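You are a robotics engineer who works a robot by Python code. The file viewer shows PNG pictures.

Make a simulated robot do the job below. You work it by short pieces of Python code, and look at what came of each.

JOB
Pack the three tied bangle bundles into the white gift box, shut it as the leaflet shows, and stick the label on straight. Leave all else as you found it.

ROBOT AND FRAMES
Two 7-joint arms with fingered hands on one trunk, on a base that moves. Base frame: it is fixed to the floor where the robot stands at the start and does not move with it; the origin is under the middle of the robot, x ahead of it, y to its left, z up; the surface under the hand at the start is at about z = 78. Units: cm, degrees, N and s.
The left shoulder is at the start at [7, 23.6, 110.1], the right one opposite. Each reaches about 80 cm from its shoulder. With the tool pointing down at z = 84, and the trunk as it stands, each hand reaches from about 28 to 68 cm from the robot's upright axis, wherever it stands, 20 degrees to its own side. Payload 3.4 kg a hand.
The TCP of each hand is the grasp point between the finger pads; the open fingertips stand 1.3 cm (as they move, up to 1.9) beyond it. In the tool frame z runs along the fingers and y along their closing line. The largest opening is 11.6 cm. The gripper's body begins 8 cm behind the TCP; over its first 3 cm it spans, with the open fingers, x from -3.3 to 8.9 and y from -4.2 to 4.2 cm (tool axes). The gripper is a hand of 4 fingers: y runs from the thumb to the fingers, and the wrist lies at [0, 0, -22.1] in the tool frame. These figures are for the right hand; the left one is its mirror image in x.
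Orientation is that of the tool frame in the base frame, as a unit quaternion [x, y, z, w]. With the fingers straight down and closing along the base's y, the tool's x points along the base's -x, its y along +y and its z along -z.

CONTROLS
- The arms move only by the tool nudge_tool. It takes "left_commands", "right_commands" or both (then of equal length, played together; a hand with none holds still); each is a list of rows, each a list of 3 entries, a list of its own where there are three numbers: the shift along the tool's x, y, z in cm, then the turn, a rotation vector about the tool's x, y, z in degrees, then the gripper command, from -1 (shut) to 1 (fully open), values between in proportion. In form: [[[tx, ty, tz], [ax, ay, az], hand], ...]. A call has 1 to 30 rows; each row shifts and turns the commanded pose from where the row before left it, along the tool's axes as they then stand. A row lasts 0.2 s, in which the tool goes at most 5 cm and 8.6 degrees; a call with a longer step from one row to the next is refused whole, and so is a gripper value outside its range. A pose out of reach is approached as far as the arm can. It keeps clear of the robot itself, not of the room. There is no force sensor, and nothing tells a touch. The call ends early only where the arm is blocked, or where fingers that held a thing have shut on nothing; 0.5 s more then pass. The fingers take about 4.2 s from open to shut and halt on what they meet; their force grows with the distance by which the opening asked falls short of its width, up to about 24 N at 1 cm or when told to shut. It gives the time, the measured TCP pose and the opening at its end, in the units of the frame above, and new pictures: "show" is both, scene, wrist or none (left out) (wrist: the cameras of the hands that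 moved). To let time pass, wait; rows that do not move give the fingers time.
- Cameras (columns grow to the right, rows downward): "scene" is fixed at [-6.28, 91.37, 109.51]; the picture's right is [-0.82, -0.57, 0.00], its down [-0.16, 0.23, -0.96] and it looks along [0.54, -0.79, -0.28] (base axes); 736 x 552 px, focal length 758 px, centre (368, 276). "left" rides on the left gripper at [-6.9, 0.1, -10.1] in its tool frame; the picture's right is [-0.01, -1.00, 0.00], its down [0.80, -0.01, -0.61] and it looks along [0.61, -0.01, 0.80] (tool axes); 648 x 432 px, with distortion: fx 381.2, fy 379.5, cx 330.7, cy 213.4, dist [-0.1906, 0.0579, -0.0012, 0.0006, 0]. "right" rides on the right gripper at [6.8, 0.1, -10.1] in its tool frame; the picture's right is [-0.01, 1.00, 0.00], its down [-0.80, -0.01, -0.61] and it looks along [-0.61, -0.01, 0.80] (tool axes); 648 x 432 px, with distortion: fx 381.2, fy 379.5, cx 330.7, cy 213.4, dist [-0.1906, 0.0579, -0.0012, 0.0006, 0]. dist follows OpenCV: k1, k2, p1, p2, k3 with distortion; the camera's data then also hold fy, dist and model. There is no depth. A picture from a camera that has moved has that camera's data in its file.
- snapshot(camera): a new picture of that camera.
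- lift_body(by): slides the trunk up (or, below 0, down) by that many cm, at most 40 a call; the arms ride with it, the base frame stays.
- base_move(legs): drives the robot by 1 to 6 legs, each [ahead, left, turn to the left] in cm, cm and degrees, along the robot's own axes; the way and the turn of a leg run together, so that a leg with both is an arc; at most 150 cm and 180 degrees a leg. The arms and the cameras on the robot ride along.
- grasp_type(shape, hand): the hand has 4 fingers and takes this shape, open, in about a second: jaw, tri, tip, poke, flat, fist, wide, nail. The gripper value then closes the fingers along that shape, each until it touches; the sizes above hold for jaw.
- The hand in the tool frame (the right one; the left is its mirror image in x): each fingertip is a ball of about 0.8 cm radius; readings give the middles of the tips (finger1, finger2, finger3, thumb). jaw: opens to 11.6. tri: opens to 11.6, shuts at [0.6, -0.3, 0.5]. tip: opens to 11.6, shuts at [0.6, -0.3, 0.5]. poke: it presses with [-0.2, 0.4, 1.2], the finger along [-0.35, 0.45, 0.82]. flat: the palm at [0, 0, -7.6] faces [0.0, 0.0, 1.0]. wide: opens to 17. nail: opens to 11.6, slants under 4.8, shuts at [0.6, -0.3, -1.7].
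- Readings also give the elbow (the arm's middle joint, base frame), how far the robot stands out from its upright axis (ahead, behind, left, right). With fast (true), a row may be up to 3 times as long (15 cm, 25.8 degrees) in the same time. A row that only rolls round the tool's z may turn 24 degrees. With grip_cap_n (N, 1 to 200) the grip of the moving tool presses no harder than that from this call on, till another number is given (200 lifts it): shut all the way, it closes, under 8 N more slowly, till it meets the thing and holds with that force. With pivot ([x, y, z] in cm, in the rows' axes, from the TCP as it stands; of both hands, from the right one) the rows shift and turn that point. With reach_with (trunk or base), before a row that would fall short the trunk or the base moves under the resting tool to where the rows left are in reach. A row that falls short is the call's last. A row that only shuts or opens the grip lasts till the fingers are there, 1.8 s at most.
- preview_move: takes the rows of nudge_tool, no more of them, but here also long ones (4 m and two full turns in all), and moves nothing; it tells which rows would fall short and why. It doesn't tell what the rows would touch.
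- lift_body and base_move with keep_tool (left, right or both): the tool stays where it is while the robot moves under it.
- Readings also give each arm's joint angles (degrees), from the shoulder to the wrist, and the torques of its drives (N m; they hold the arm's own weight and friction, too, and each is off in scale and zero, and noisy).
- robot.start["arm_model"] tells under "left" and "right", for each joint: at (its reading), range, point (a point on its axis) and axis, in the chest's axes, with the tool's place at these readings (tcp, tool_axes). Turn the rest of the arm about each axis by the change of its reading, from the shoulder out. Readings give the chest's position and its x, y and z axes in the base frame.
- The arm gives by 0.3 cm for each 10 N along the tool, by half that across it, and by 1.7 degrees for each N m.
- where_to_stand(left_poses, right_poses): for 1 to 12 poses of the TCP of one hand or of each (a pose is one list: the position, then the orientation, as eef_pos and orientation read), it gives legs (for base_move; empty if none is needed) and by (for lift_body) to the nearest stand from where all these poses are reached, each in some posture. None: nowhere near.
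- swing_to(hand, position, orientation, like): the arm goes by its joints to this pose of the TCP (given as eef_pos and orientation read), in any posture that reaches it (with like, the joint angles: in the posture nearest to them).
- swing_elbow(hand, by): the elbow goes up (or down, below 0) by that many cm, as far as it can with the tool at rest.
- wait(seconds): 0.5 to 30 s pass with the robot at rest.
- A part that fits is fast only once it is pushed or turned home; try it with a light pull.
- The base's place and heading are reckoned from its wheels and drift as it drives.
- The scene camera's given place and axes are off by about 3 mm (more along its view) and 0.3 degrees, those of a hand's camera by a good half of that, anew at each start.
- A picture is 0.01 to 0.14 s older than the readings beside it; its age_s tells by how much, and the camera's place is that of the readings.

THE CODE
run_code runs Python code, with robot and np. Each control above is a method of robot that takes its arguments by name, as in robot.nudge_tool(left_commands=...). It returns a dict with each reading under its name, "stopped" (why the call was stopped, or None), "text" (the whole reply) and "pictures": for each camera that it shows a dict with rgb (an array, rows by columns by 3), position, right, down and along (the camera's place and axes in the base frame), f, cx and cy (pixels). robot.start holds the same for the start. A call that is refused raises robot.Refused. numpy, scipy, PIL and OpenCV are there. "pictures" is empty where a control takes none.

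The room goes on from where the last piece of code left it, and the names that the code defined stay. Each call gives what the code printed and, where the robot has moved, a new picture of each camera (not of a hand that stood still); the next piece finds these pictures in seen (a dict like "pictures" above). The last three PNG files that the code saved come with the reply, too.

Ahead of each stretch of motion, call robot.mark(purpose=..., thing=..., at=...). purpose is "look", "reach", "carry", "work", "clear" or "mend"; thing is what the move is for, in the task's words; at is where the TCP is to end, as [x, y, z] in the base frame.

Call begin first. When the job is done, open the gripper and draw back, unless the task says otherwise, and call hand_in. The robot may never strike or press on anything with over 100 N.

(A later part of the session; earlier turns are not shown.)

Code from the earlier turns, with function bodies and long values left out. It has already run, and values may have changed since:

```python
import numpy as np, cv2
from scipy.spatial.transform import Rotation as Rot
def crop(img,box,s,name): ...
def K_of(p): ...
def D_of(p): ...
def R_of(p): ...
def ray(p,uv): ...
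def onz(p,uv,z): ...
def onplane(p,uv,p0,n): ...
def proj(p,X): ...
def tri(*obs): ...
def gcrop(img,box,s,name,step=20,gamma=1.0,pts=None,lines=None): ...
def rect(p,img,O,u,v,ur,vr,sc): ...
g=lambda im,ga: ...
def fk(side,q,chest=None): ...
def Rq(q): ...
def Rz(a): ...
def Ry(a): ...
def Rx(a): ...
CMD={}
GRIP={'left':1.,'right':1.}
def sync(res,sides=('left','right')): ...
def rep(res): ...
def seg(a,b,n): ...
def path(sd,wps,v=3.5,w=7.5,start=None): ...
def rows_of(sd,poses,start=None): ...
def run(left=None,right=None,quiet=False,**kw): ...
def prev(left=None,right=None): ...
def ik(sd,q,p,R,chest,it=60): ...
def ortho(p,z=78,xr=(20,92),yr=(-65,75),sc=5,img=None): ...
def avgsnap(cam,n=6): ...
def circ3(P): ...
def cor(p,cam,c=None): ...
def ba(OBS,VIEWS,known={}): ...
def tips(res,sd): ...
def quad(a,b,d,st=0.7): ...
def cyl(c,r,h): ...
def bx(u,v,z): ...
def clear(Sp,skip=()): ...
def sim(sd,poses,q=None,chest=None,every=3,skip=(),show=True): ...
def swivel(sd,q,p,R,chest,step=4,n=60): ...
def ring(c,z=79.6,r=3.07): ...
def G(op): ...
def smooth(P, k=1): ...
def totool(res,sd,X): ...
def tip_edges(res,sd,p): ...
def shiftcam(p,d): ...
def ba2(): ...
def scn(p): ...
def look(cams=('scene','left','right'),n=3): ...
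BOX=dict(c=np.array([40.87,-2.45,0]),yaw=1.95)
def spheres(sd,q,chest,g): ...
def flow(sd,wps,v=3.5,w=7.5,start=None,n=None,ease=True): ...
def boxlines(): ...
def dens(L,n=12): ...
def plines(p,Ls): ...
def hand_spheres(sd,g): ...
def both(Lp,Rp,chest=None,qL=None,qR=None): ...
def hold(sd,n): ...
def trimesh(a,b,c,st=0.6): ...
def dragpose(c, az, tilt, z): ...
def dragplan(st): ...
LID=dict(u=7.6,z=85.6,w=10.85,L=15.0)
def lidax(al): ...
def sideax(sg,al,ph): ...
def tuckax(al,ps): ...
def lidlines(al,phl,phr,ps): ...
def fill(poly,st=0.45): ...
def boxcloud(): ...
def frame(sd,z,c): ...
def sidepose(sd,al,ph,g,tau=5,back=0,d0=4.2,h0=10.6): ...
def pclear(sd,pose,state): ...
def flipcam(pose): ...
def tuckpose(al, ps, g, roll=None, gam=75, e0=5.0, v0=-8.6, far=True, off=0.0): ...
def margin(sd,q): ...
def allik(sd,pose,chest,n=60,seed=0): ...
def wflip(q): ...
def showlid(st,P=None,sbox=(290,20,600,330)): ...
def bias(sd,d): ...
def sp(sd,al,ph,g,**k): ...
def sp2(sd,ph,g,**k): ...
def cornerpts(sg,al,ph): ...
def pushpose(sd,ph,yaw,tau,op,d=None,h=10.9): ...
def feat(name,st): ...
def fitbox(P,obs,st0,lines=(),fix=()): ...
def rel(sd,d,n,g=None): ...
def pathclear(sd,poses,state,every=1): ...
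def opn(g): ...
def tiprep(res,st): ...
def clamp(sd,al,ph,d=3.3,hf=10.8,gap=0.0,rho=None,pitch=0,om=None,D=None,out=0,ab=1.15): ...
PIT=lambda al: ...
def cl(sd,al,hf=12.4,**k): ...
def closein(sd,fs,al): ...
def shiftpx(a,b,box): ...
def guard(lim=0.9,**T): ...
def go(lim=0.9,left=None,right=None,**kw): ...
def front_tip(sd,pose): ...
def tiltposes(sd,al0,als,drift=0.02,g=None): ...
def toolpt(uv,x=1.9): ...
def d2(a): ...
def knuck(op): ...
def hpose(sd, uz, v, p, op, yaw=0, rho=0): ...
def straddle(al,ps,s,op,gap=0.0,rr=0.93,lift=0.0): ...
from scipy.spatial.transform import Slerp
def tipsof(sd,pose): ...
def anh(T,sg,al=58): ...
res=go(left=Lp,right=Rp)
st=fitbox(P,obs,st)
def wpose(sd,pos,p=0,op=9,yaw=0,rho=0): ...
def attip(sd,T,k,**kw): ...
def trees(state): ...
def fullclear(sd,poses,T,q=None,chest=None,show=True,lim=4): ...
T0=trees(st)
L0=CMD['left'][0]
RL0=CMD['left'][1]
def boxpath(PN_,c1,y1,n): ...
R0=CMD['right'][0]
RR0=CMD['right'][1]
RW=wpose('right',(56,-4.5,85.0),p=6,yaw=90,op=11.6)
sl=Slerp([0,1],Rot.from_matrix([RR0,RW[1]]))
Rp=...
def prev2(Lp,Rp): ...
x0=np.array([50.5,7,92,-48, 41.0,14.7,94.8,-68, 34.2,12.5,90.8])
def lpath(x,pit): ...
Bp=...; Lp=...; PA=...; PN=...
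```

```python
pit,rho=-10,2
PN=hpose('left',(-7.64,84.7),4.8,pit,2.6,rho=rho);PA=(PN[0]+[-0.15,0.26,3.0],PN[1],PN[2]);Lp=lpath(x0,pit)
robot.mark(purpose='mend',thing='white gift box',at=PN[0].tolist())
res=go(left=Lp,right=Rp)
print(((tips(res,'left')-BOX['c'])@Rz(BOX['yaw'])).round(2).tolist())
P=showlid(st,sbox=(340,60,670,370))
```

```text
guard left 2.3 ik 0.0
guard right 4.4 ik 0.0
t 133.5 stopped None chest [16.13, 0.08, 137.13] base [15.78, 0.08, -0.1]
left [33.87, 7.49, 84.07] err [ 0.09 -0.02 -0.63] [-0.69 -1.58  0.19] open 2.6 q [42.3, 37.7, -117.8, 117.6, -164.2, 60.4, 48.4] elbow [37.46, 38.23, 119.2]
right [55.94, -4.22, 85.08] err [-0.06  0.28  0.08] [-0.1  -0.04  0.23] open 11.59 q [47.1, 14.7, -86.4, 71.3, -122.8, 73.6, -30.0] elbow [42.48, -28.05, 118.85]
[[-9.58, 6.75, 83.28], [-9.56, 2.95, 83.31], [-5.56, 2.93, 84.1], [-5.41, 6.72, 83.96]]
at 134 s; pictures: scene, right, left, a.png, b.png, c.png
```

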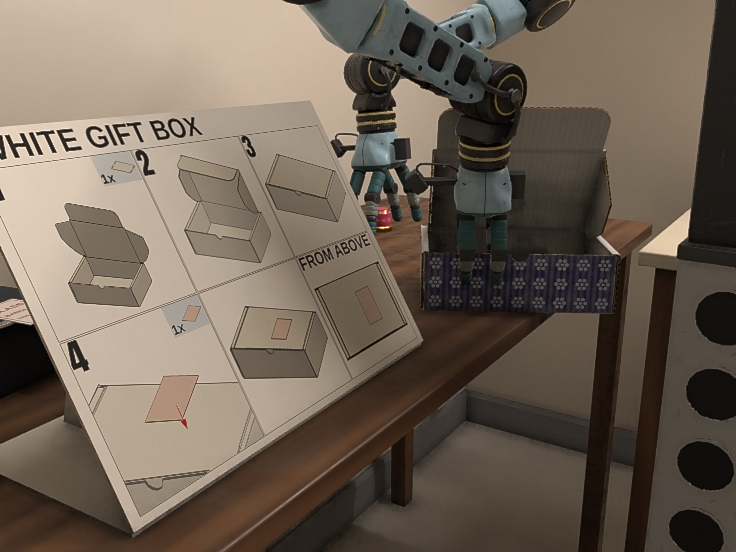

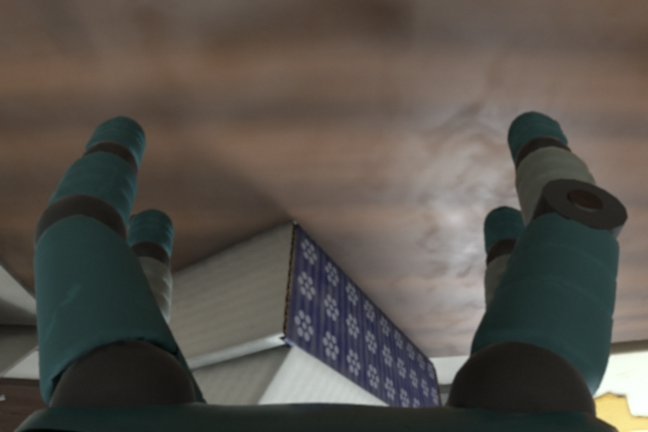

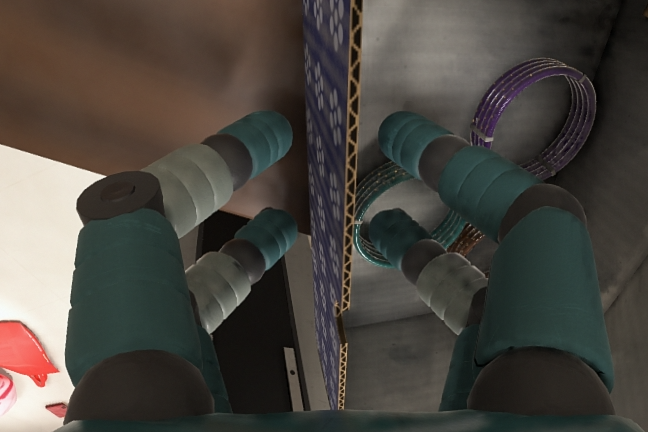

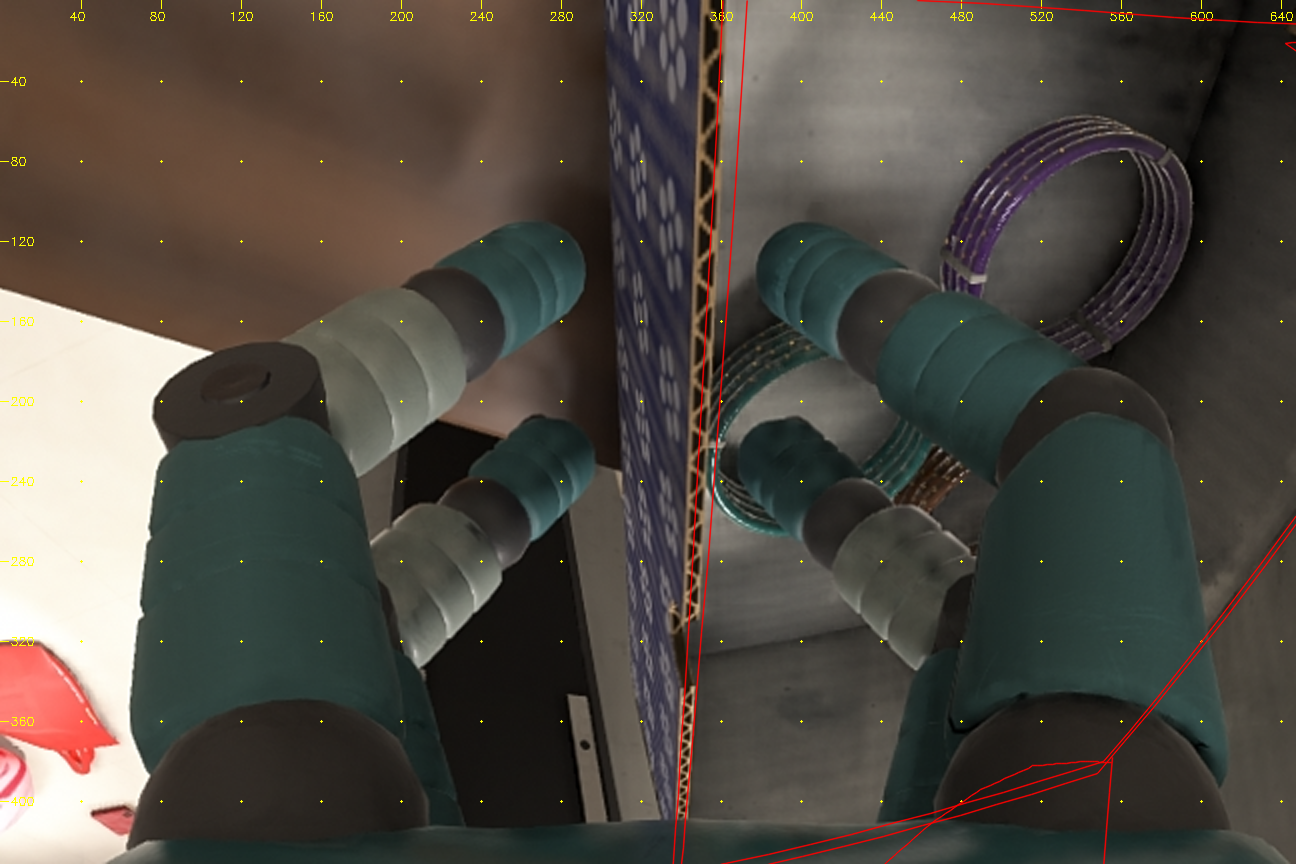

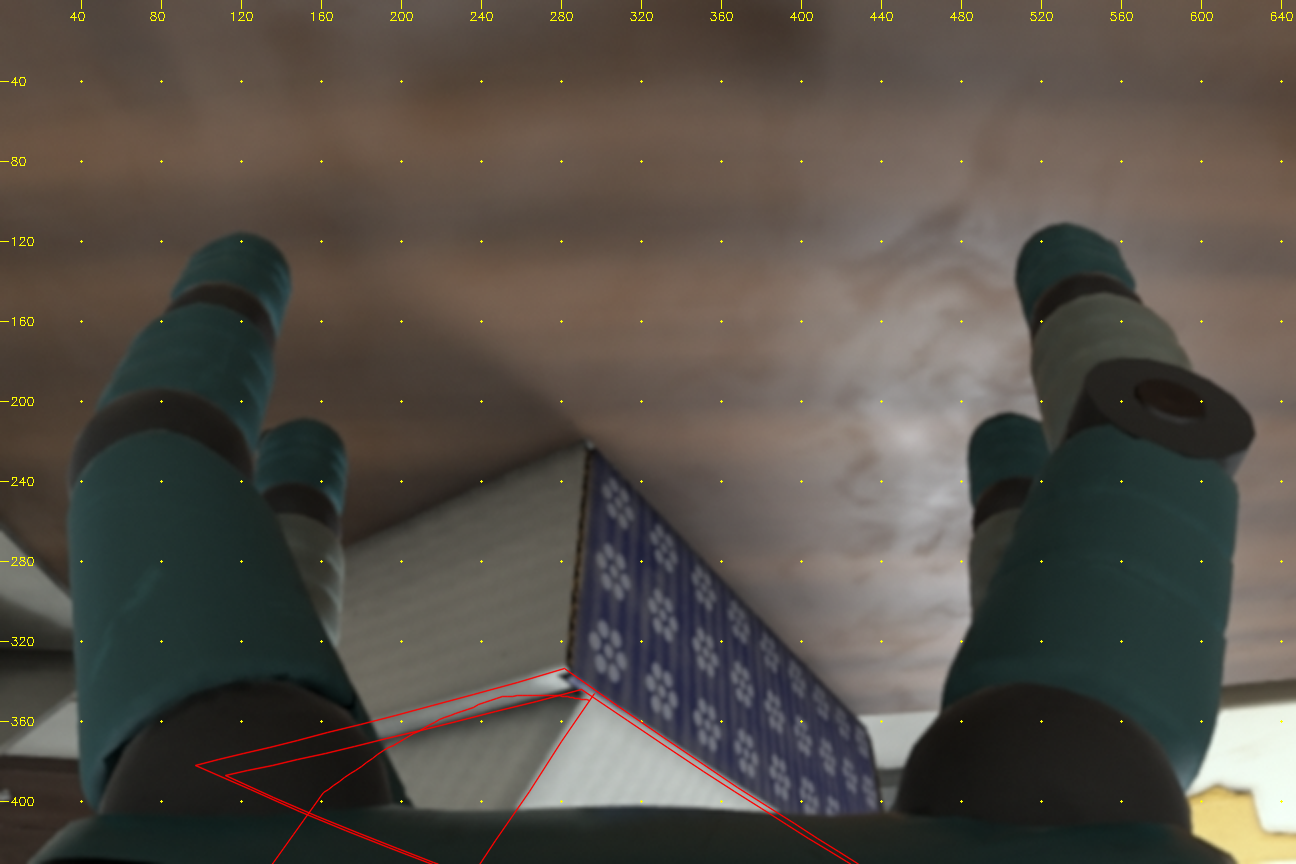

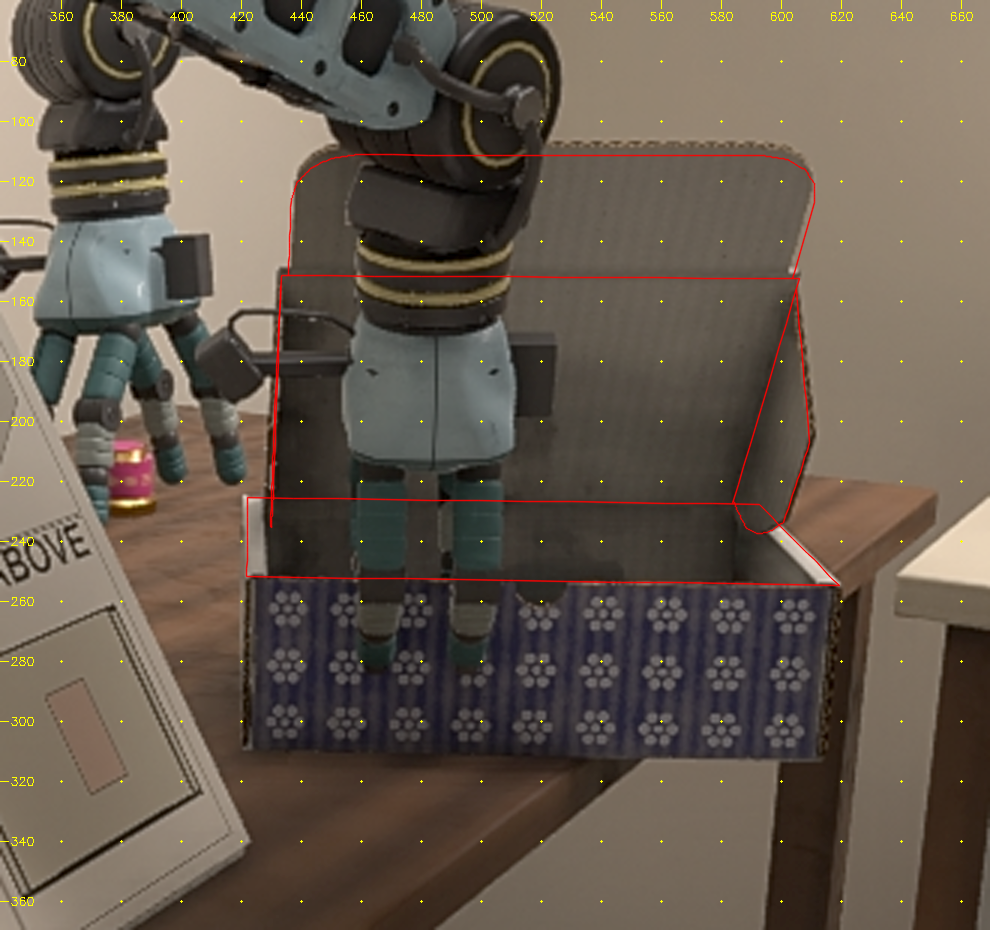

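```python
P31=P
tob=lambda X:(np.array(X)-BOX['c'])@Rz(BOX['yaw'])
print('green',[tob(onz(P['left'],uv,79.8)).round(1) for uv in [(356,228),(385,177),(400,266),(462,215)]],'purple',[tob(onz(P['left'],uv,79.8)).round(1) for uv in [(484,140),(595,100),(555,68)]])
for sd in ('left','right'):
    print(robot.preview_move(**{sd+'_commands':[[[0,0,0],[0,0,0],GRIP[sd]]]})['text'],tips(res,sd).round(1).tolist())
sync(res)
BOX['c']=BOX['c']+Rz(BOX['yaw'])@[-0.1,0,0];BOX0=dict(BOX);st=(36.2,88,88,0)
PN=(CMD['left'][0]+Rz(BOX['yaw'])@[-0.12,0,0],CMD['left'][1],-1)
Bp=boxpath(PN,(41.5,-2.5),0,18);prev(left=Bp);both(Bp,hold('right',1));Q=sim('left',Bp,skip=('lid','box'))
```

```text
green [array([-5.6, -0.1, 79.8]), array([-4.4,  2.8, 79.8]), array([-2.8, -3.4, 79.8]), array([ 0.2, -0.1, 79.8])] purple [array([ 0.3,  4.3, 79.8]), array([ 6.3,  6.2, 79.8]), array([ 3.2,  7.8, 79.8])]
every row is in reach
left fingertips at the last pose, as now bent (base frame): [[34.5, 10.2, 83.2], [31.2, 8.2, 83.3], [33.3, 4.8, 84.1], [36.6, 6.6, 84.0]] [[34.5, 10.2, 83.3], [31.2, 8.2, 83.3], [33.2, 4.8, 84.1], [36.6, 6.6, 84.0]]
every row is in reach
right fingertips at the last pose, as now bent (base frame): [[57.8, -10.8, 84.4], [54.0, -10.8, 84.7], [54.0, 2.4, 84.7], [57.7, 2.4, 84.4]] [[57.8, -10.8, 84.3], [54.0, -10.9, 84.7], [54.0, 2.4, 84.7], [57.8, 2.4, 84.4]]
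left every row is in reach
left fingertips at the last pose, as now bent (base frame): [[31.9, 4.3, 83.2], [31.9, 0.5, 83.2], [35.9, 0.5, 84.1], [36.1, 4.3, 83.9]]
hand-hand [15.6 15.5 15.4 15.3 15.2 15.1 15.1 15.  15.  15.  15.  15.1 15.1 15.2 15.2 15.3 15.3 15.3]
0 [33.81  7.47 84.07] e0.0 [  43   37 -118  118 -164   61   51] elb [ 38.  38. 119.] hand ('leaflet', 7.0) arm ('leaflet', 11.2)
3 [33.83  6.57 84.07] e0.0 [  50   30 -126  117 -164   62   70] elb [ 41.  35. 120.] hand ('leaflet', 7.5) arm ('leaflet', 10.4)
6 [33.84  5.62 84.07] e0.0 [  49   26 -127  116 -164   66   83] elb [ 41.  34. 119.] hand ('leaflet', 8.3) arm ('leaflet', 9.7)
9 [33.86  4.66 84.07] e0.0 [  47   24 -124  114 -164   70   93] elb [ 41.  33. 118.] hand ('leaflet', 9.5) arm ('leaflet', 9.0)
12 [33.87  3.7  84.07] e0.0 [  43   22 -121  112 -164   74  101] elb [ 40.  32. 117.] hand ('leaflet', 11.0) arm ('leaflet', 8.5)
15 [33.89  2.75 84.07] e0.0 [  39   20 -117  110 -164   78  109] elb [ 39.  31. 116.] hand ('leaflet', 12.7) arm ('leaflet', 8.2)
17 [33.9   2.37 84.07] e0.0 [  38   19 -116  109 -164   80  113] elb [ 38.  30. 115.] hand ('leaflet', 13.4) arm ('leaflet', 8.2)
at 134 s; pictures: scene
```

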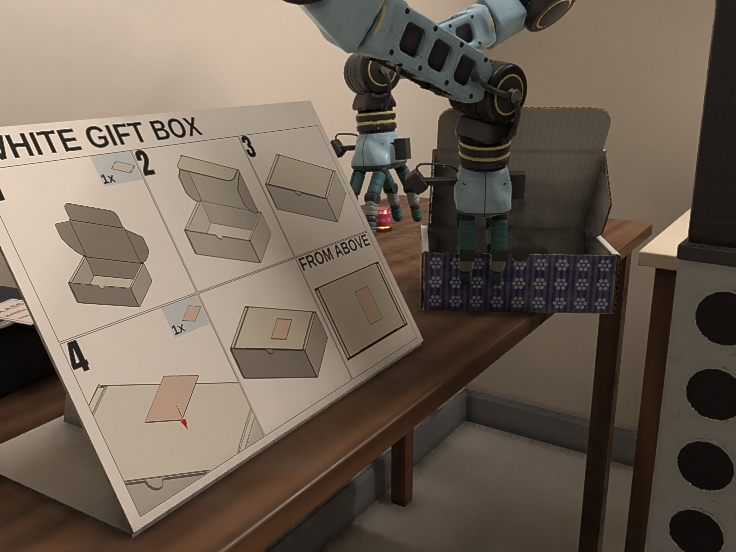

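```python
PN=(CMD['left'][0],CMD['left'][1],-1)
Bp=boxpath(PN,(41.5,-2.5),0,20)
robot.mark(purpose='mend',thing='white gift box',at=Bp[-1][0].tolist())
res=run(left=[PN],grip_cap_n=8)
print(tob(tips(res,'left')).round(2).tolist())
assert res['left_opening']<0.6
res=go(left=Bp)
BOX.update(c=np.array([41.5,-2.5,0]),yaw=0.)
P=showlid(st,sbox=(320,40,630,350))
```

```text
t 135.9 stopped None chest [16.13, 0.1, 137.13] base [15.78, 0.08, -0.1]
left [33.92, 7.65, 83.93] err [ 0.05  0.16 -0.14] [0.08 0.15 0.1 ] open 0.0 q [42.3, 37.6, -117.7, 117.5, -164.0, 60.4, 48.4] elbow [37.42, 38.47, 119.02]
right [55.94, -4.21, 85.06] err [ 0.    0.01 -0.02] [0. 0. 0.] open 11.59 q [47.0, 14.7, -86.4, 71.4, -122.9, 73.5, -30.0] elbow [42.7, -27.94, 118.84]
[[-8.29, 6.85, 83.38], [-8.22, 3.07, 83.46], [-6.85, 2.99, 83.68], [-6.75, 6.92, 83.61]]
guard left 7.1 ik 0.0
t 140.3 stopped None chest [16.13, 0.03, 137.17] base [15.78, 0.08, -0.1]
left [33.98, 2.37, 84.11] err [-0.04  0.    0.04] [0.31 0.03 0.05] open 0.0 q [37.8, 19.4, -115.5, 108.7, -164.1, 79.9, 112.4] elbow [38.21, 30.08, 115.51]
right [55.94, -4.25, 85.05] err [ 0.   -0.03 -0.03] [0. 0. 0.] open 11.59 q [47.0, 14.7, -86.4, 71.2, -122.9, 73.5, -30.0] elbow [42.44, -27.55, 119.01]
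at 140 s; pictures: scene, left, a.png, b.png, c.png
```

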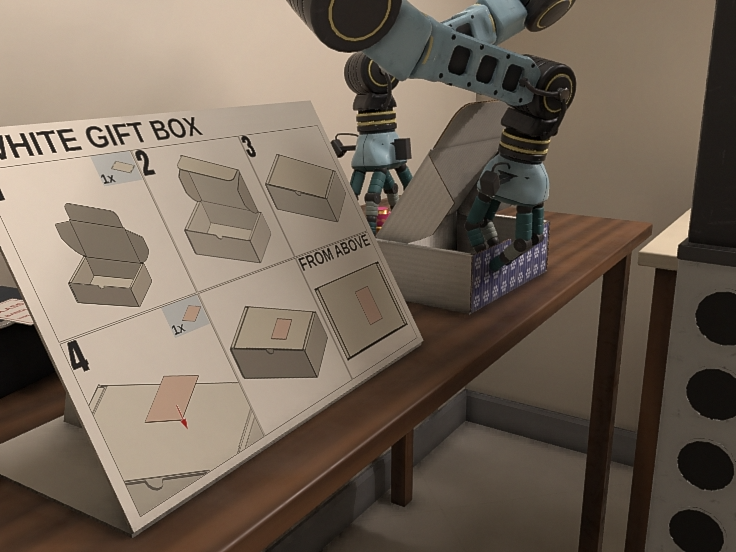

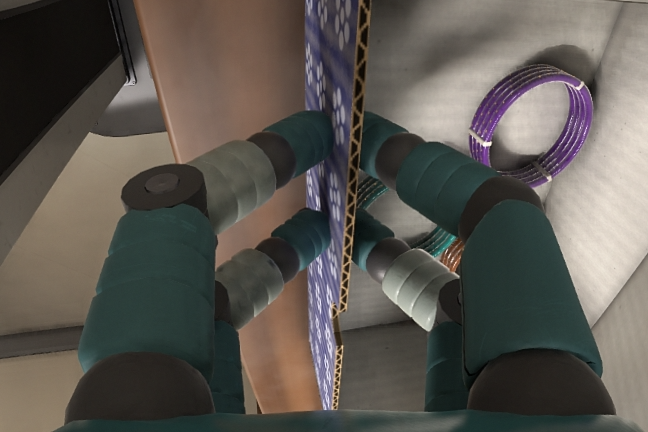

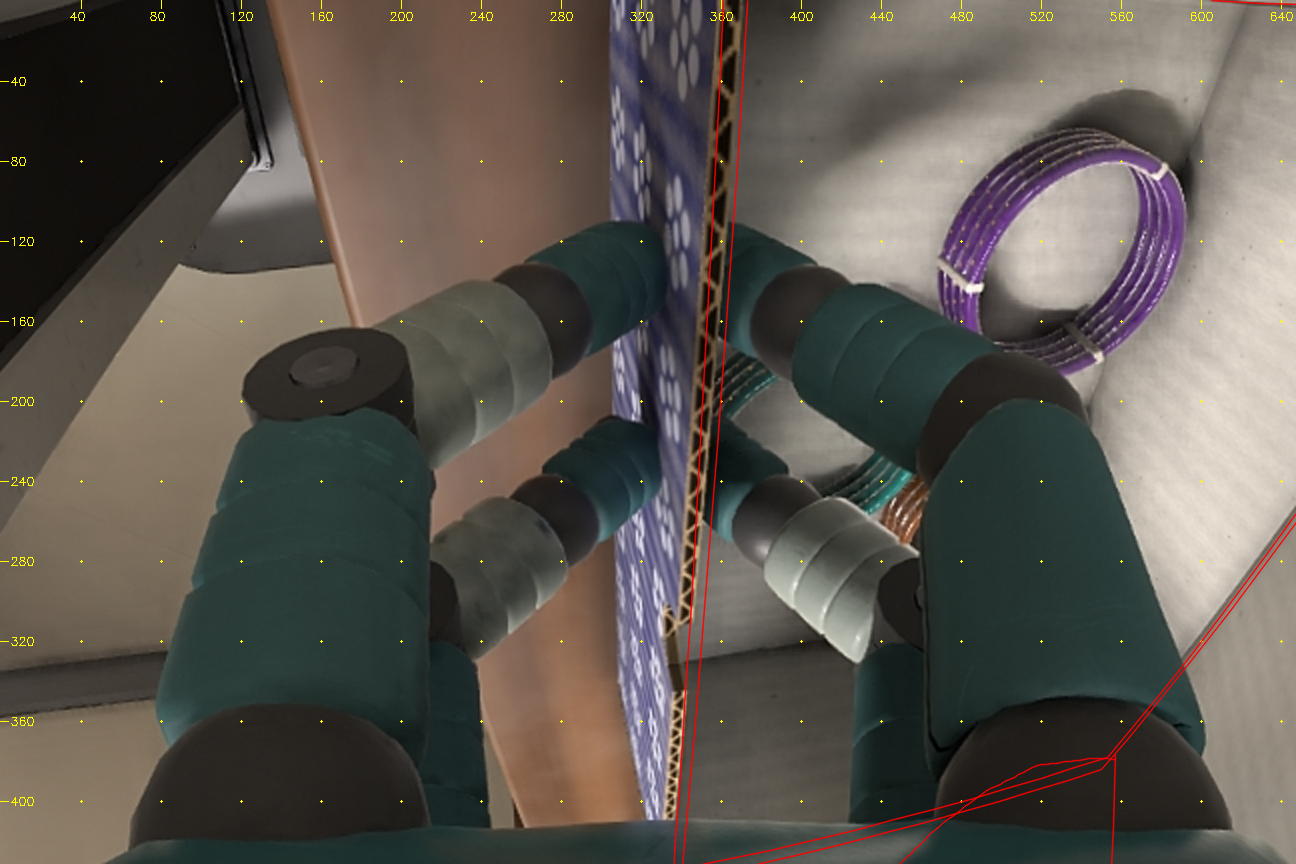

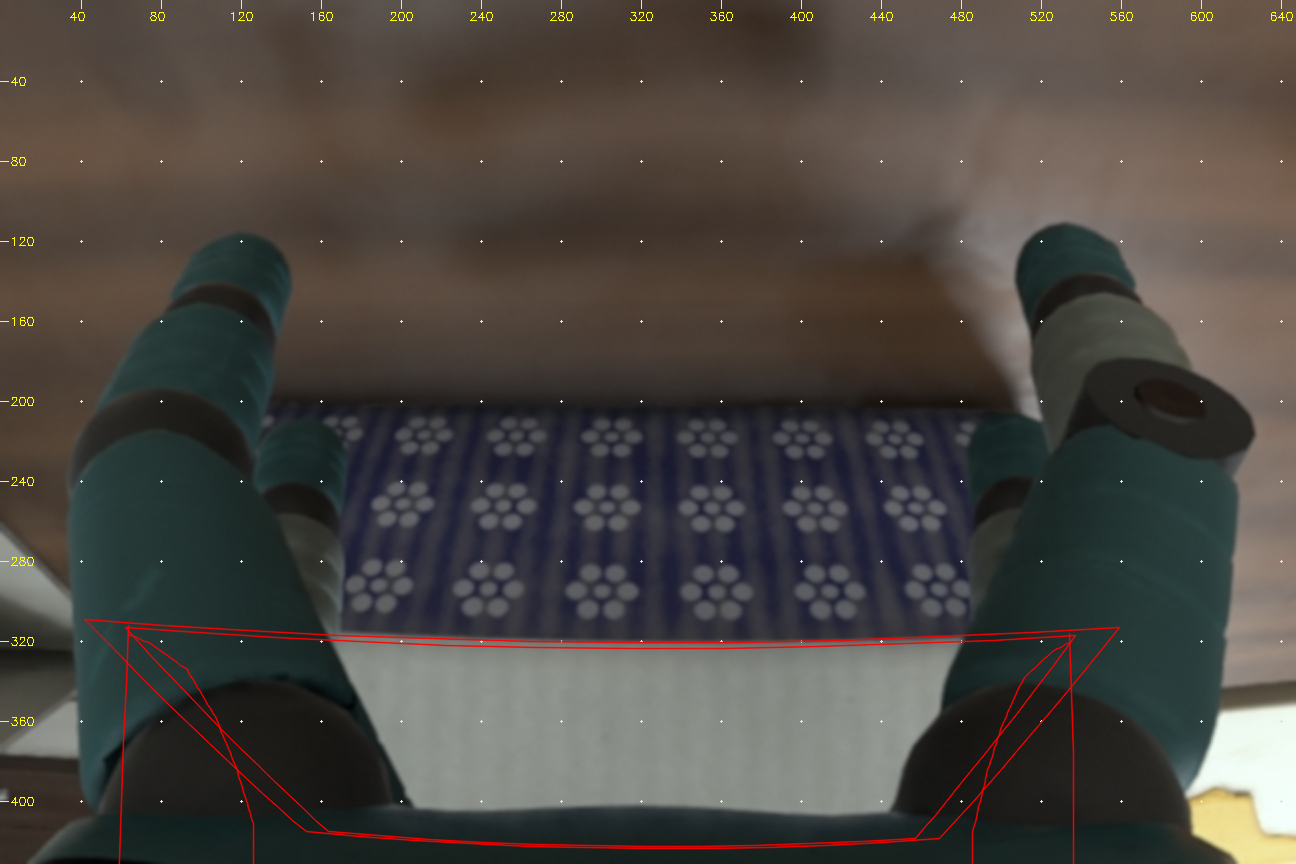

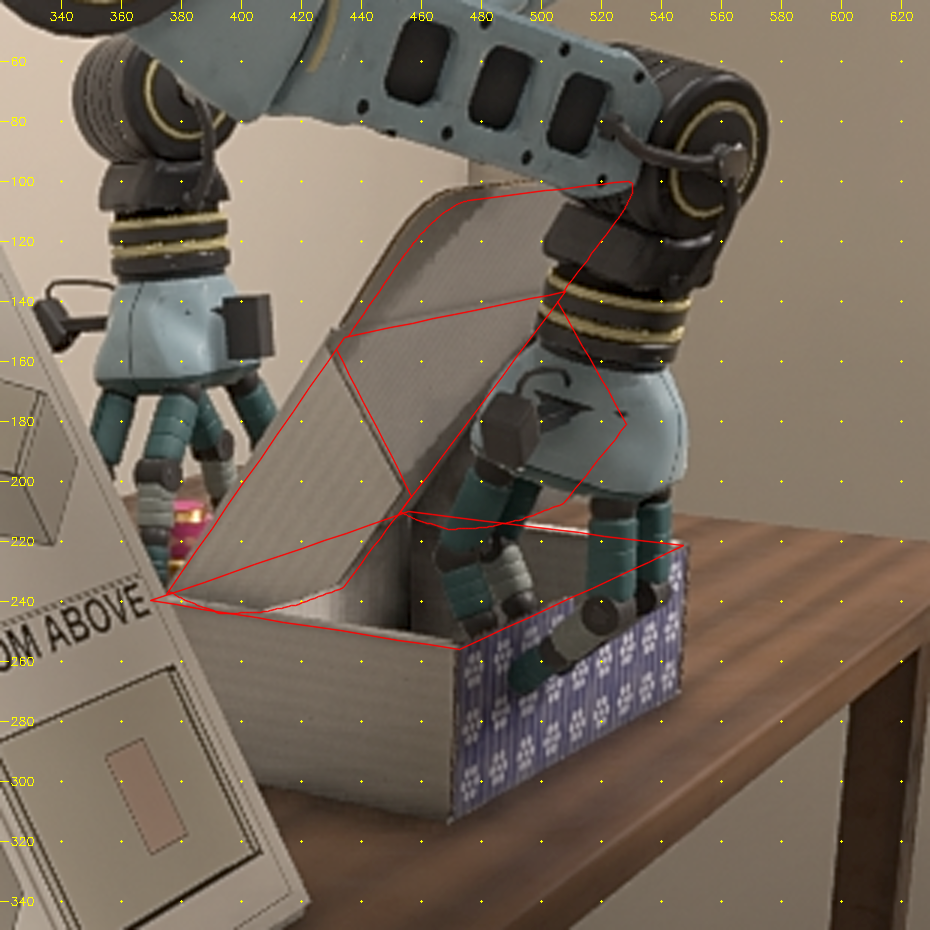

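```python
P32=P
st=fitbox(P,[('scene','FLT',(471.5,255.5)),('scene','FRT',(548.5,221)),('scene','FLB',(469,313)),('scene','FRB',(546,270.5)),('scene','LTL',(431,150)),('scene','LF1',(454,202))],st,fix=(4,5,6))
print(tob(tips(res,'left')).round(2).tolist());print(tob(tips(res,'right')).round(2).tolist())
print('back wall',[tob(onz(P['right'],uv,z)).round(2) for uv,z in [((200,202),78),((460,204),78),((180,315),85.7),((480,316),85.7)]])
gcrop(P['scene']['rgb'],(360,190,480,270),9,'a.png',gamma=0.8)
```

```text
box [41.67 -2.98 -1.08] state [34.89 88.   88.    0.  ] res [-0.6 -0.5  0.2  0.1 -0.3  0.7 -0.5  0.2  0.5 -0.4  0.7 -0.3]
[[-8.43, 7.13, 83.57], [-8.43, 3.22, 83.59], [-7.0, 3.23, 83.84], [-7.03, 7.18, 83.73]]
[[16.31, -7.54, 84.31], [12.44, -7.68, 84.72], [12.24, 5.54, 84.67], [16.0, 5.64, 84.38]]
back wall [array([ 7.39,  6.51, 78.  ]), array([ 7.48, -8.6 , 78.  ]), array([ 7.69,  5.48, 85.7 ]), array([ 7.84, -7.57, 85.7 ])]
at 140 s; pictures: a.png
```

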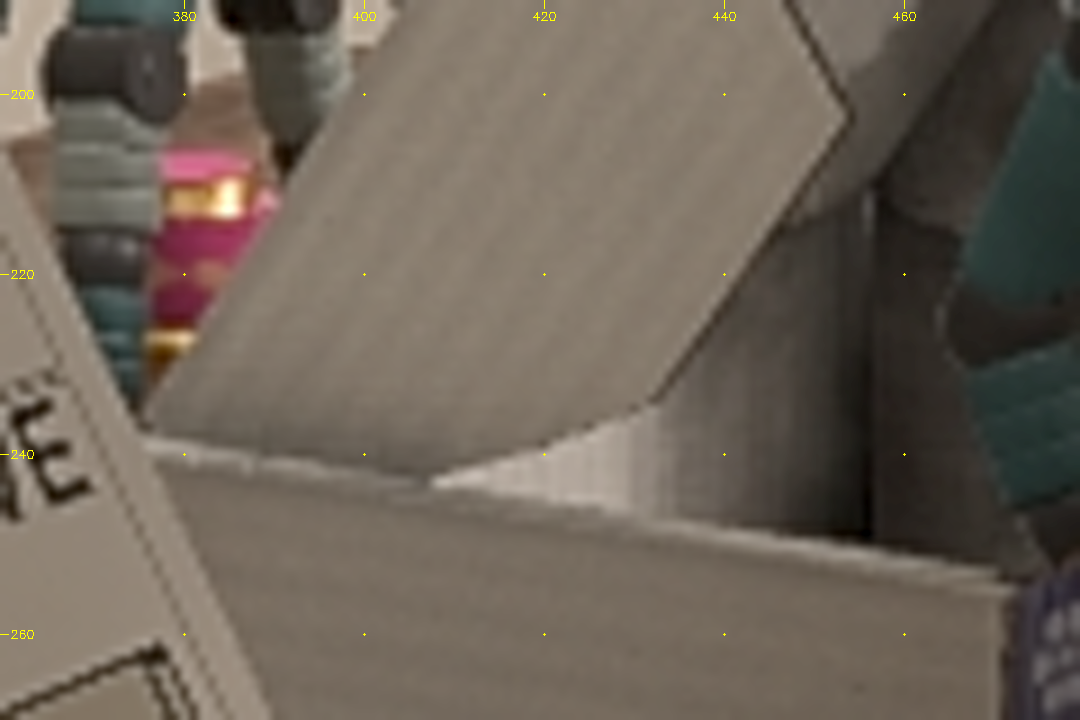

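```python
BOX.update(c=np.array([41.58,-2.8,0]),yaw=-0.6)
def lidpt(al,h,off=0.93): return np.array([LID['u'],LID['z']])+h*d2(al)-off*d2(al+90)
def farpose(sd,al,h,p,op,v,off=0.93): return hpose(sd,lidpt(al,h,off)-(op/2+0.8)*d2(270-p)-0.5*d2(180-p),v,p,op)
def fence(uz,p,v=-1.5): return hpose('right',np.array(uz)+1.9*d2(270-p)-0.5*d2(180-p),v,p,11.6,yaw=90)
VL=1.0
RA=flow('right',[fence(lidpt(33,5,1.6),8),fence(lidpt(41,5),8)],n=7)
FE=fence((8.65,84.0),12)
L0=CMD['left'][0];RL0=CMD['left'][1]
LA=hold('left',4)+[(L0,RL0,G(o)) for o in (0.6,1.2,1.7,2.0)]
LB=flow('left',[hpose('left',(-7.9,87.6),5.0,-11,2.6),hpose('left',(-12,93),4,-3,4.2),hpose('left',(-13,100),3,7,5.8),hpose('left',(-9.5,105.2),2,16,8),hpose('left',(-5,103.3),VL,26,10.5),farpose('left',33,11.3,29,11.6,VL)],start=LA[-1],n=19)
LC=[farpose('left',a,h,p,11.6,VL) for a,h,p in ((38,11.2,28.5),(43,11.1,27.5),(48,11.0,26),(52.5,10.8,25),(56,10.7,24),(58,10.6,23.5))]
Lp=LA+LB+LC
Rp=RA+[RA[-1]]*11+flow('right',[fence((8.2,89),10),fence((9.4,86),12),FE],start=RA[-1],n=8)
QL,_=fullclear('left',LA+LB,trees((41,88,88,0)));QL2,_=fullclear('left',LA+LB,trees((35,88,88,0)),lim=3)
for a,p_ in zip((38,43,48,52.5,56,58),LC):print(a,pclear('left',p_,(a,88,88,0)))
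Q=sim('left',Lp,skip=('lid','box'));fullclear('right',Rp,trees((41,88,88,0)));both(Lp,Rp)
prev2(Lp[4:],Rp[4:])
```

```text
left lid [3.9 3.9 3.9 3.9 3.9 3.9 3.9 3.9 3.6 3.3 2.9 2.8 3.1 3.8 4.1 4.9 5.9 6.5 6.6 6.6 6.4 5.3 3.9 3.2 2.9 2.2 1.7]
  left L [2.9 2.9 2.9 2.9 2.9 2.9 2.9 2.9 2.9 3.  3.1 3.6 4.7 5.8 6.6 7.5 8.4 9.1 9.4 9.6 9.6 9.1 8.5 8.2 8.  7.7 7.6]
  left tuck [ 0.9  0.9  0.9  0.9  0.9  0.9  0.9  0.9  0.7  0.8  0.6  0.9  1.   1.5  1.4  0.6 -0.4  0.2  0.3 -0.2  0.9  2.   2.8  3.1  2.9  1.6  1. ]
  left box [-0.  -0.  -0.  -0.   0.3  0.6  0.8  0.9  1.   1.2  2.2  3.1  4.4  6.   7.6  9.4 11.1 12.7 14.4 16.1 17.1 16.9 16.3 15.4 13.4 11.5 10.6]
  ikerr 0.0 q end [  43.   14.  -79.  102. -106.  100.   84.] j5 min -164.0 j6 max 106.0
  left lid [5.5 5.5 5.5 5.5 5.5 5.5 5.5 5.5 5.1 4.7 4.4 4.3 4.7 5.1 5.2 5.6 6.4 7.2 7.3 6.9 6.3 4.8 2.9 1.7 1.4 0.9 0.5]
  left L [3.1 3.1 3.1 3.1 3.1 3.1 3.1 3.1 3.  3.  3.1 3.7 4.8 5.9 6.6 7.6 8.5 9.3 9.8 9.8 9.5 8.8 8.1 7.7 7.5 7.4 7.3]
  left tuck [ 2.8  2.8  2.8  2.8  2.8  2.8  2.8  2.8  2.8  2.5  2.7  3.   3.3  3.5  3.4  2.7  1.9  1.2  1.1  0.8 -0.1 -0.2  1.   1.5  1.6  1.9  1.2]
  left box [-0.  -0.  -0.  -0.   0.3  0.6  0.8  0.9  1.   1.2  2.2  3.1  4.4  6.   7.6  9.4 11.1 12.7 14.4 16.1 17.1 16.9 16.3 15.4 13.4 11.5 10.6]
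  ikerr 0.0 q end [  43.   14.  -79.  102. -106.  100.   84.] j5 min -164.0 j6 max 106.0
38 {'lid': (0.2, 16), 'L': (7.3, 0), 'R': (9.2, 16), 'tuck': (1.1, 11), 'box': (10.5, 0), 'leaf': 15.7, 'table': 16.3}
43 {'lid': (0.1, 0), 'L': (7.3, 0), 'R': (9.2, 16), 'tuck': (1.1, 11), 'box': (10.4, 0), 'leaf': 15.9, 'table': 15.7}
48 {'lid': (0.1, 0), 'L': (7.3, 0), 'R': (9.2, 16), 'tuck': (1.0, 10), 'box': (10.3, 0), 'leaf': 16.1, 'table': 15.0}
52.5 {'lid': (0.2, 16), 'L': (7.3, 0), 'R': (9.2, 16), 'tuck': (1.0, 10), 'box': (9.5, 0), 'leaf': 16.2, 'table': 14.2}
56 {'lid': (0.2, 16), 'L': (7.3, 0), 'R': (9.2, 16), 'tuck': (0.9, 9), 'box': (8.8, 0), 'leaf': 16.2, 'table': 13.7}
58 {'lid': (0.1, 0), 'L': (7.3, 0), 'R': (9.2, 16), 'tuck': (0.9, 9), 'box': (8.5, 0), 'leaf': 16.3, 'table': 13.3}
0 [34.02  2.37 84.07] e0.0 [  38   19 -116  109 -164   79  112] elb [ 38.  30. 115.] hand ('leaflet', 13.4) arm ('leaflet', 8.2)
3 [34.02  2.37 84.07] e0.0 [  38   19 -116  109 -164   79  112] elb [ 38.  30. 115.] hand ('leaflet', 13.4) arm ('leaflet', 8.2)
6 [34.02  2.37 84.07] e0.0 [  38   19 -116  109 -164   79  112] elb [ 38.  30. 115.] hand ('leaflet', 13.4) arm ('leaflet', 8.2)
9 [33.88  2.33 86.43] e0.0 [  39   20 -115  113 -162   84  112] elb [ 39.  30. 116.] hand ('leaflet', 14.4) arm ('leaflet', 8.2)
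12 [30.93  1.71 91.09] e0.0 [  40   19 -111  122 -155   91  112] elb [ 39.  30. 116.] hand ('leaflet', 17.8) arm ('leaflet', 8.1)
15 [28.95  0.87 96.25] e0.0 [  40   18 -104  129 -143   98  112] elb [ 40.  30. 116.] hand ('leaflet', 20.5) arm ('leaflet', 8.0)
18 [ 29.1    0.04 101.97] e0.0 [  42   16  -93  132 -127  104  111] elb [ 41.  29. 117.] hand ('leaflet', 22.2) arm ('leaflet', 8.0)
21 [ 33.21  -1.01 105.02] e0.0 [  44   16  -81  124 -112  105  103] elb [ 42.  28. 118.] hand ('leaflet', 20.5) arm ('leaflet', 8.3)
24 [ 37.59  -1.76 101.77] e0.0 [  44   15  -78  107 -105  102   88] elb [ 42.  28. 118.] hand ('leaflet', 16.7) arm ('leaflet', 8.3)
27 [37.47 -1.76 98.69] e0.0 [  42   15  -80  103 -107   99   84] elb [ 41.  28. 117.] hand ('leaflet', 15.7) arm ('leaflet', 8.0)
30 [35.42 -1.74 96.25] e0.0 [  39   16  -84  105 -114   96   87] elb [ 40.  28. 117.] hand ('leaflet', 16.2) arm ('leaflet', 7.8)
32 [34.84 -1.73 95.2 ] e0.0 [  39   16  -85  106 -117   94   87] elb [ 40.  28. 116.] hand ('leaflet', 16.3) arm ('leaflet', 7.8)
  right lid [3.5 3.2 3.2 2.8 2.  0.9 0.1 0.1 0.1 0.1 0.1 0.1 0.1 0.1 0.1 0.1 0.1 0.1 0.6 1.3 1.8 1.8 1.3 1.  0.8 0.6]
  right R [4.7 4.3 4.2 3.8 3.1 2.5 2.2 2.2 2.2 2.2 2.2 2.2 2.2 2.2 2.2 2.2 2.2 2.2 2.3 2.7 3.  3.  2.7 2.6 2.6 2.7]
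  right box [3.5 3.2 3.5 4.  4.3 4.  3.3 3.3 3.3 3.3 3.3 3.3 3.3 3.3 3.3 3.3 3.3 3.3 3.5 3.4 2.7 2.1 1.3 1.  0.6 0.3]
  ikerr 0.0 q end [  45.   16.  -86.   72. -119.   75.  -30.] j5 min -124.0 j6 max 83.0
hand-hand [14.7 13.6 12.3 11.1  9.6  8.3  7.4  7.3  7.3  7.4  7.7  8.6  9.8 10.8 10.8 10.5 10.4 10.4 10.7 11.2 11.6 10.9  8.9  7.1  5.8  5.   4.4  4.7  5.1
  5.4  5.5  5.7  5.8]
left hand would fall short: row 12, 13, 14, 15, 16, 17, 18, 19 (row 12: the arm would meet the robot's body; short by 0.5 cm and 1.0 degrees; another posture of the arm reaches the last pose; with reach_with the robot looks for a place from which the rows are in reach)
at 140 s; pictures: scene
```

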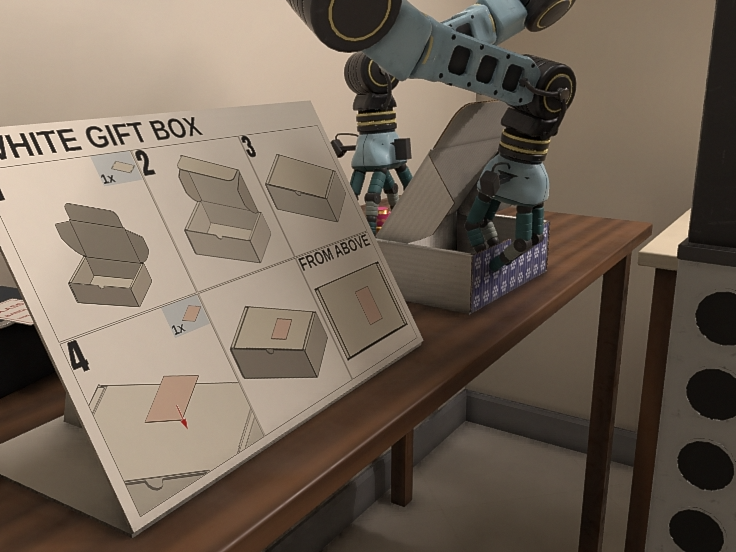

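```python
RA=flow('right',[fence(lidpt(33,5,1.6),8),fence(lidpt(40,5),8)],n=7)
T40=trees((40,88,88,0));T35=trees((35,88,88,0))
for W in ([(-7.9,87.6,5,-10,2.5),(-13.2,93,4.5,6,3.0),(-14.6,99.5,3.5,15,4.2),(-10.2,105.6,2,20,6.8),(-5,104,VL,27,9.6)],
          [(-7.9,87.6,5,-10,2.5),(-13.0,93,4.5,4,3.0),(-14.3,99.5,3.5,12,4.2),(-10.2,105.6,2,18,6.8),(-5,104,VL,27,9.6)]):
    LB=flow('left',[hpose('left',w[:2],*w[2:]) for w in W]+[farpose('left',33,11.3,29,11.6,VL)],start=LA[-1],n=22)
    Lp=LA+LB+LC
    Rp=RA+[RA[-1]]*13+flow('right',[fence((8.2,89),10),fence((9.4,86),12),FE],start=RA[-1],n=8)
    fullclear('left',LA[-1:]+LB,{'tuck':T40['tuck']});fullclear('left',LA[-1:]+LB,{'tuck':T35['tuck']});both(Lp,Rp);print(np.round([opn(p[2]) for p in LB],1))
    prev2(Lp[6:],Rp[6:])
```

```text
left tuck [1.2 1.  0.9 0.8 0.5 1.1 1.3 1.6 1.9 1.9 1.7 1.1 1.  1.5 1.3 0.5 0.9 2.1 2.9 3.1 2.7 1.6 1. ]
  ikerr 0.0 q end [  45.   15.  -81.  102. -104.   98.   84.] j5 min -164.0 j6 max 103.0
  left tuck [ 2.8  2.7  2.4  2.3  2.2  2.7  3.2  3.2  3.2  3.6  3.4  2.9  2.   1.7  1.7  0.8 -0.5  0.4  1.4  1.7  1.7  1.8  1.2]
  ikerr 0.0 q end [  45.   15.  -81.  102. -104.   98.   84.] j5 min -164.0 j6 max 103.0
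hand-hand [14.7 13.6 12.4 11.1  9.7  8.3  7.5  7.4  7.3  7.4  7.6  8.3  9.5 10.8 11.7 12.2 12.1 12.  11.8 11.3 11.2 11.7 12.  11.   9.4  7.6  6.3  5.3  4.9
  4.4  4.7  5.1  5.4  5.5  5.7  5.8]
[ 2.1  2.3  2.5  2.6  2.8  2.9  3.   3.3  3.6  3.9  4.3  4.8  5.4  6.   6.6  7.5  8.4  9.3 10.  10.8 11.3 11.6]
every row is in reach
  left tuck [1.2 1.  0.9 0.9 0.6 1.1 1.4 1.7 2.1 1.8 1.5 1.  1.2 1.5 1.1 0.6 1.1 2.2 3.  3.1 2.7 1.6 1. ]
  ikerr 0.0 q end [  45.   15.  -80.  102. -105.   99.   84.] j5 min -164.0 j6 max 104.0
  left tuck [ 2.8  2.7  2.4  2.3  2.3  2.9  3.3  3.3  3.4  3.7  3.3  2.6  1.9  1.9  1.7  0.9 -0.6  0.5  1.4  1.7  1.7  1.8  1.2]
  ikerr 0.0 q end [  45.   15.  -80.  102. -105.   99.   84.] j5 min -164.0 j6 max 104.0
hand-hand [14.7 13.6 12.4 11.1  9.7  8.3  7.5  7.4  7.3  7.4  7.6  8.3  9.5 10.8 11.7 12.1 11.9 11.8 11.7 11.2 11.2 11.7 12.1 11.2  9.4  7.6  6.3  5.3  4.9
  4.4  4.7  5.1  5.4  5.5  5.7  5.8]
[ 2.1  2.3  2.5  2.6  2.8  2.9  3.   3.3  3.6  3.9  4.3  4.9  5.5  6.1  6.7  7.5  8.4  9.3 10.  10.8 11.3 11.6]
left hand would fall short: row 12, 13, 14, 15, 16, 17 (row 12: the arm would meet the robot's body; short by 1.3 cm and 1.0 degrees; another posture of the arm reaches the last pose; with reach_with the robot looks for a place from which the rows are in reach)
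at 140 s; pictures: scene
```

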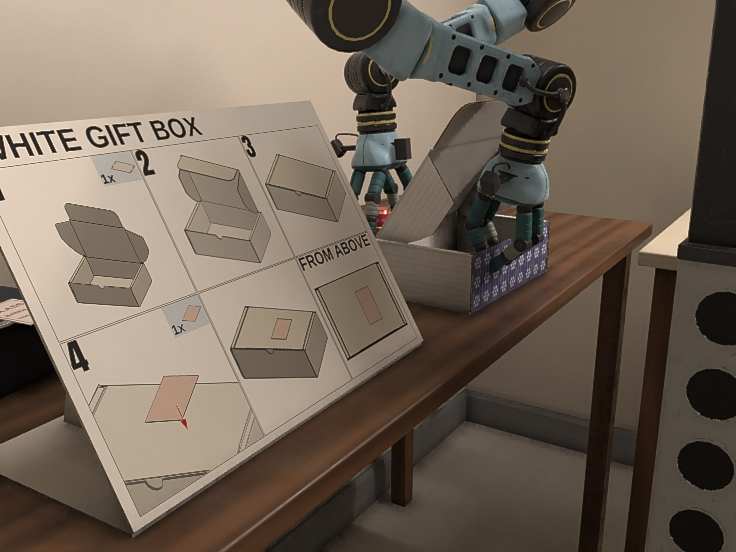

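```python
RA=flow('right',[fence(lidpt(33,5,1.6),10),fence(lidpt(39,5),10)],n=7)
T39=trees((39,88,88,0))
HV=farpose('left',39,13,26,11.6,VL,off=3.0)
W=[(-8.0,87.6,5,-10.5,2.5),(-13.3,93,4.5,6.5,3.0),(-14.9,99.5,3.5,16.5,4.0),(-12.3,105.3,2.6,19.5,5.6)]
LB=flow('left',[hpose('left',w[:2],*w[2:]) for w in W],start=LA[-1],n=13,ease=False)
LB+=flow('left',[hpose('left',(-8.5,106.4),1.8,22,7.3),hpose('left',(-5.3,104.8),VL,25,9.3),HV],start=LB[-1],n=10,ease=False)
o=opn(LB[8][2])
for i in range(9,len(LB)): o=min(11.6,o+0.55);LB[i]=(LB[i][0],LB[i][1],G(o))
LB[-1]=HV
Lp=LA+LB;Rp=RA
fullclear('left',LA[-1:]+LB,T39,lim=2);fullclear('left',LA[-1:]+LB,{'tuck':T35['tuck']});both(Lp,Rp);print(np.round([opn(p[2]) for p in LB],1),HV[0])
prev2(Lp[3:],Rp[3:])
```

```text
left tuck [1.6 1.2 1.5 1.  1.5 1.7 1.9 2.2 2.4 2.2 1.6 1.5 2.  1.9 1.1 0.7 1.2 2.1 2.7 3.1 3.2 3.1 2.8 2.7]
  left box [ 0.9  1.   1.8  2.5  3.6  5.   6.6  8.2 10.  11.7 13.2 14.5 15.8 17.2 17.6 17.8 18.  18.  17.7 17.3 16.8 15.6 14.1 12.6]
  ikerr 0.0 q end [  46.   15.  -81.  107. -105.   99.   89.] j5 min -164.0 j6 max 104.0
  left tuck [ 2.8  2.5  2.5  2.4  2.8  3.2  3.2  3.3  3.7  3.5  2.9  2.2  2.1  2.3  1.5  0.6 -0.2  0.6  1.3  1.8  2.   2.   1.8  2. ]
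  ikerr 0.0 q end [  46.   15.  -81.  107. -105.   99.   89.] j5 min -164.0 j6 max 104.0
hand-hand [14.7 13.6 12.4 11.1  9.7  8.4  7.6  7.5  7.5  7.8  8.5  9.9 11.1 12.  12.6 12.8 12.7 12.4 12.  11.3 10.7  9.8  8.9  7.8  6.7  5.4  4.2  3.2  2.3
  1.5  0.7]
[ 2.3  2.5  2.6  2.8  2.9  3.   3.3  3.6  3.8  4.4  4.9  5.5  6.   6.6  7.1  7.7  8.2  8.8  9.3  9.9 10.4 11.  11.6] [ 37.63  -1.76 101.03]
every row is in reach
at 140 s; pictures: scene
```

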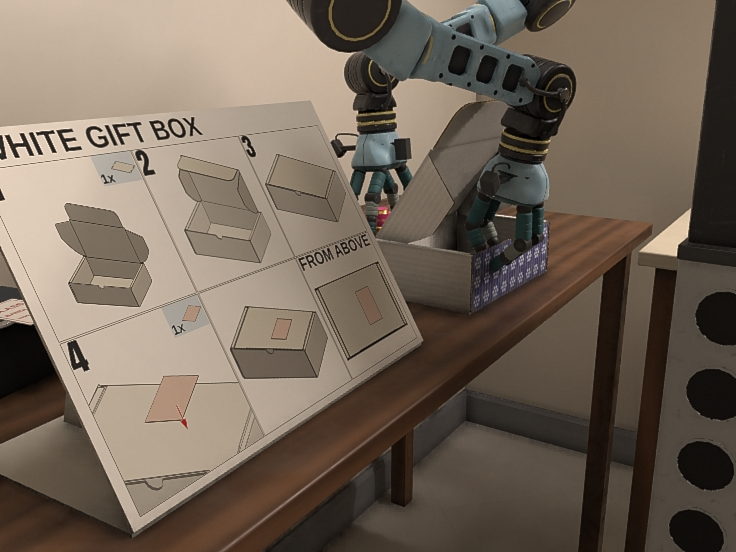

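```python
RA=flow('right',[fence(lidpt(33,5,1.6),15),fence(lidpt(39,5),15)],n=7);FE=fence((8.65,84.2),14)
W=[(-8.0,87.6,5,-10.5,2.5),(-13.3,93,4.5,6.5,3.0),(-14.9,99.5,3.5,16.5,4.0),(-12.4,105.6,2.6,20,5.6)]
LB=flow('left',[hpose('left',w[:2],*w[2:]) for w in W],start=LA[-1],n=13,ease=False)
HV=farpose('left',39,14.2,24,11.6,VL,off=3.2)
LB+=flow('left',[hpose('left',(-8.5,106.8),1.8,21.5,7.3),hpose('left',(-5.5,105.0),VL,23,9.3),HV],start=LB[-1],n=10,ease=False)
o=opn(LB[8][2])
for i in range(9,len(LB)): o=min(11.6,o+0.55);LB[i]=(LB[i][0],LB[i][1],G(o))
LB[-1]=HV;Lp=LA[1:]+LB;Rp=RA
fullclear('left',LA[-1:]+LB,{'tuck':T39['tuck']});both(Lp,Rp)
assert prev2(Lp,Rp)
robot.mark(purpose='reach',thing='lid of the white gift box',at=HV[0].tolist())
res=go(left=Lp,right=Rp)
st=(39,88,88,0);tiprep(res,st);P=showlid(st,sbox=(320,40,630,350))
```

```text
left tuck [1.6 1.2 1.4 1.  1.5 1.8 1.9 2.2 2.4 2.2 1.5 1.6 2.2 2.2 1.4 1.1 1.4 2.1 2.8 3.3 3.4 3.3 3.  2.5]
  ikerr 0.0 q end [  47.   16.  -81.  111. -106.  100.   92.] j5 min -164.0 j6 max 104.0
hand-hand [14.7 13.6 12.3 11.   9.5  8.3  7.5  7.5  7.9  8.8 10.1 11.6 12.5 13.1 13.7 13.6 13.4 13.  12.4 11.8 11.  10.2  9.4  8.6  7.4  6.   4.9  4.1  3.4
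  2.9]
every row is in reach
guard left 8.2 ik 0.0
guard right 5.3 ik 0.0
t 146.8 stopped None chest [16.11, -0.09, 137.07] base [15.78, 0.08, -0.1]
left [36.86, -1.75, 102.01] err [-0.06  0.    0.12] [ 0.36  0.32 -0.06] open 11.53 q [53.2, 16.1, -86.8, 111.0, -101.5, 94.6, 93.8] elbow [44.61, 28.24, 120.99]
right [48.61, -4.39, 90.16] err [-0.09 -0.02 -0.  ] [ 0.41 -0.07  0.2 ] open 11.59 q [46.8, 22.5, -84.9, 90.4, -116.0, 83.8, -21.7] elbow [41.89, -30.92, 119.25]
left [[-8.08, 2.75, 26.06], [-11.78, 2.78, 26.1], [-11.82, -3.17, 14.37], [-8.11, -3.26, 14.35]]
right [[-2.81, -3.06, 1.88], [-2.74, -0.77, 5.02], [-15.96, -0.84, 5.04], [-16.0, -3.14, 2.05]]
at 147 s; pictures: scene, right, left, a.png, b.png, c.png
```

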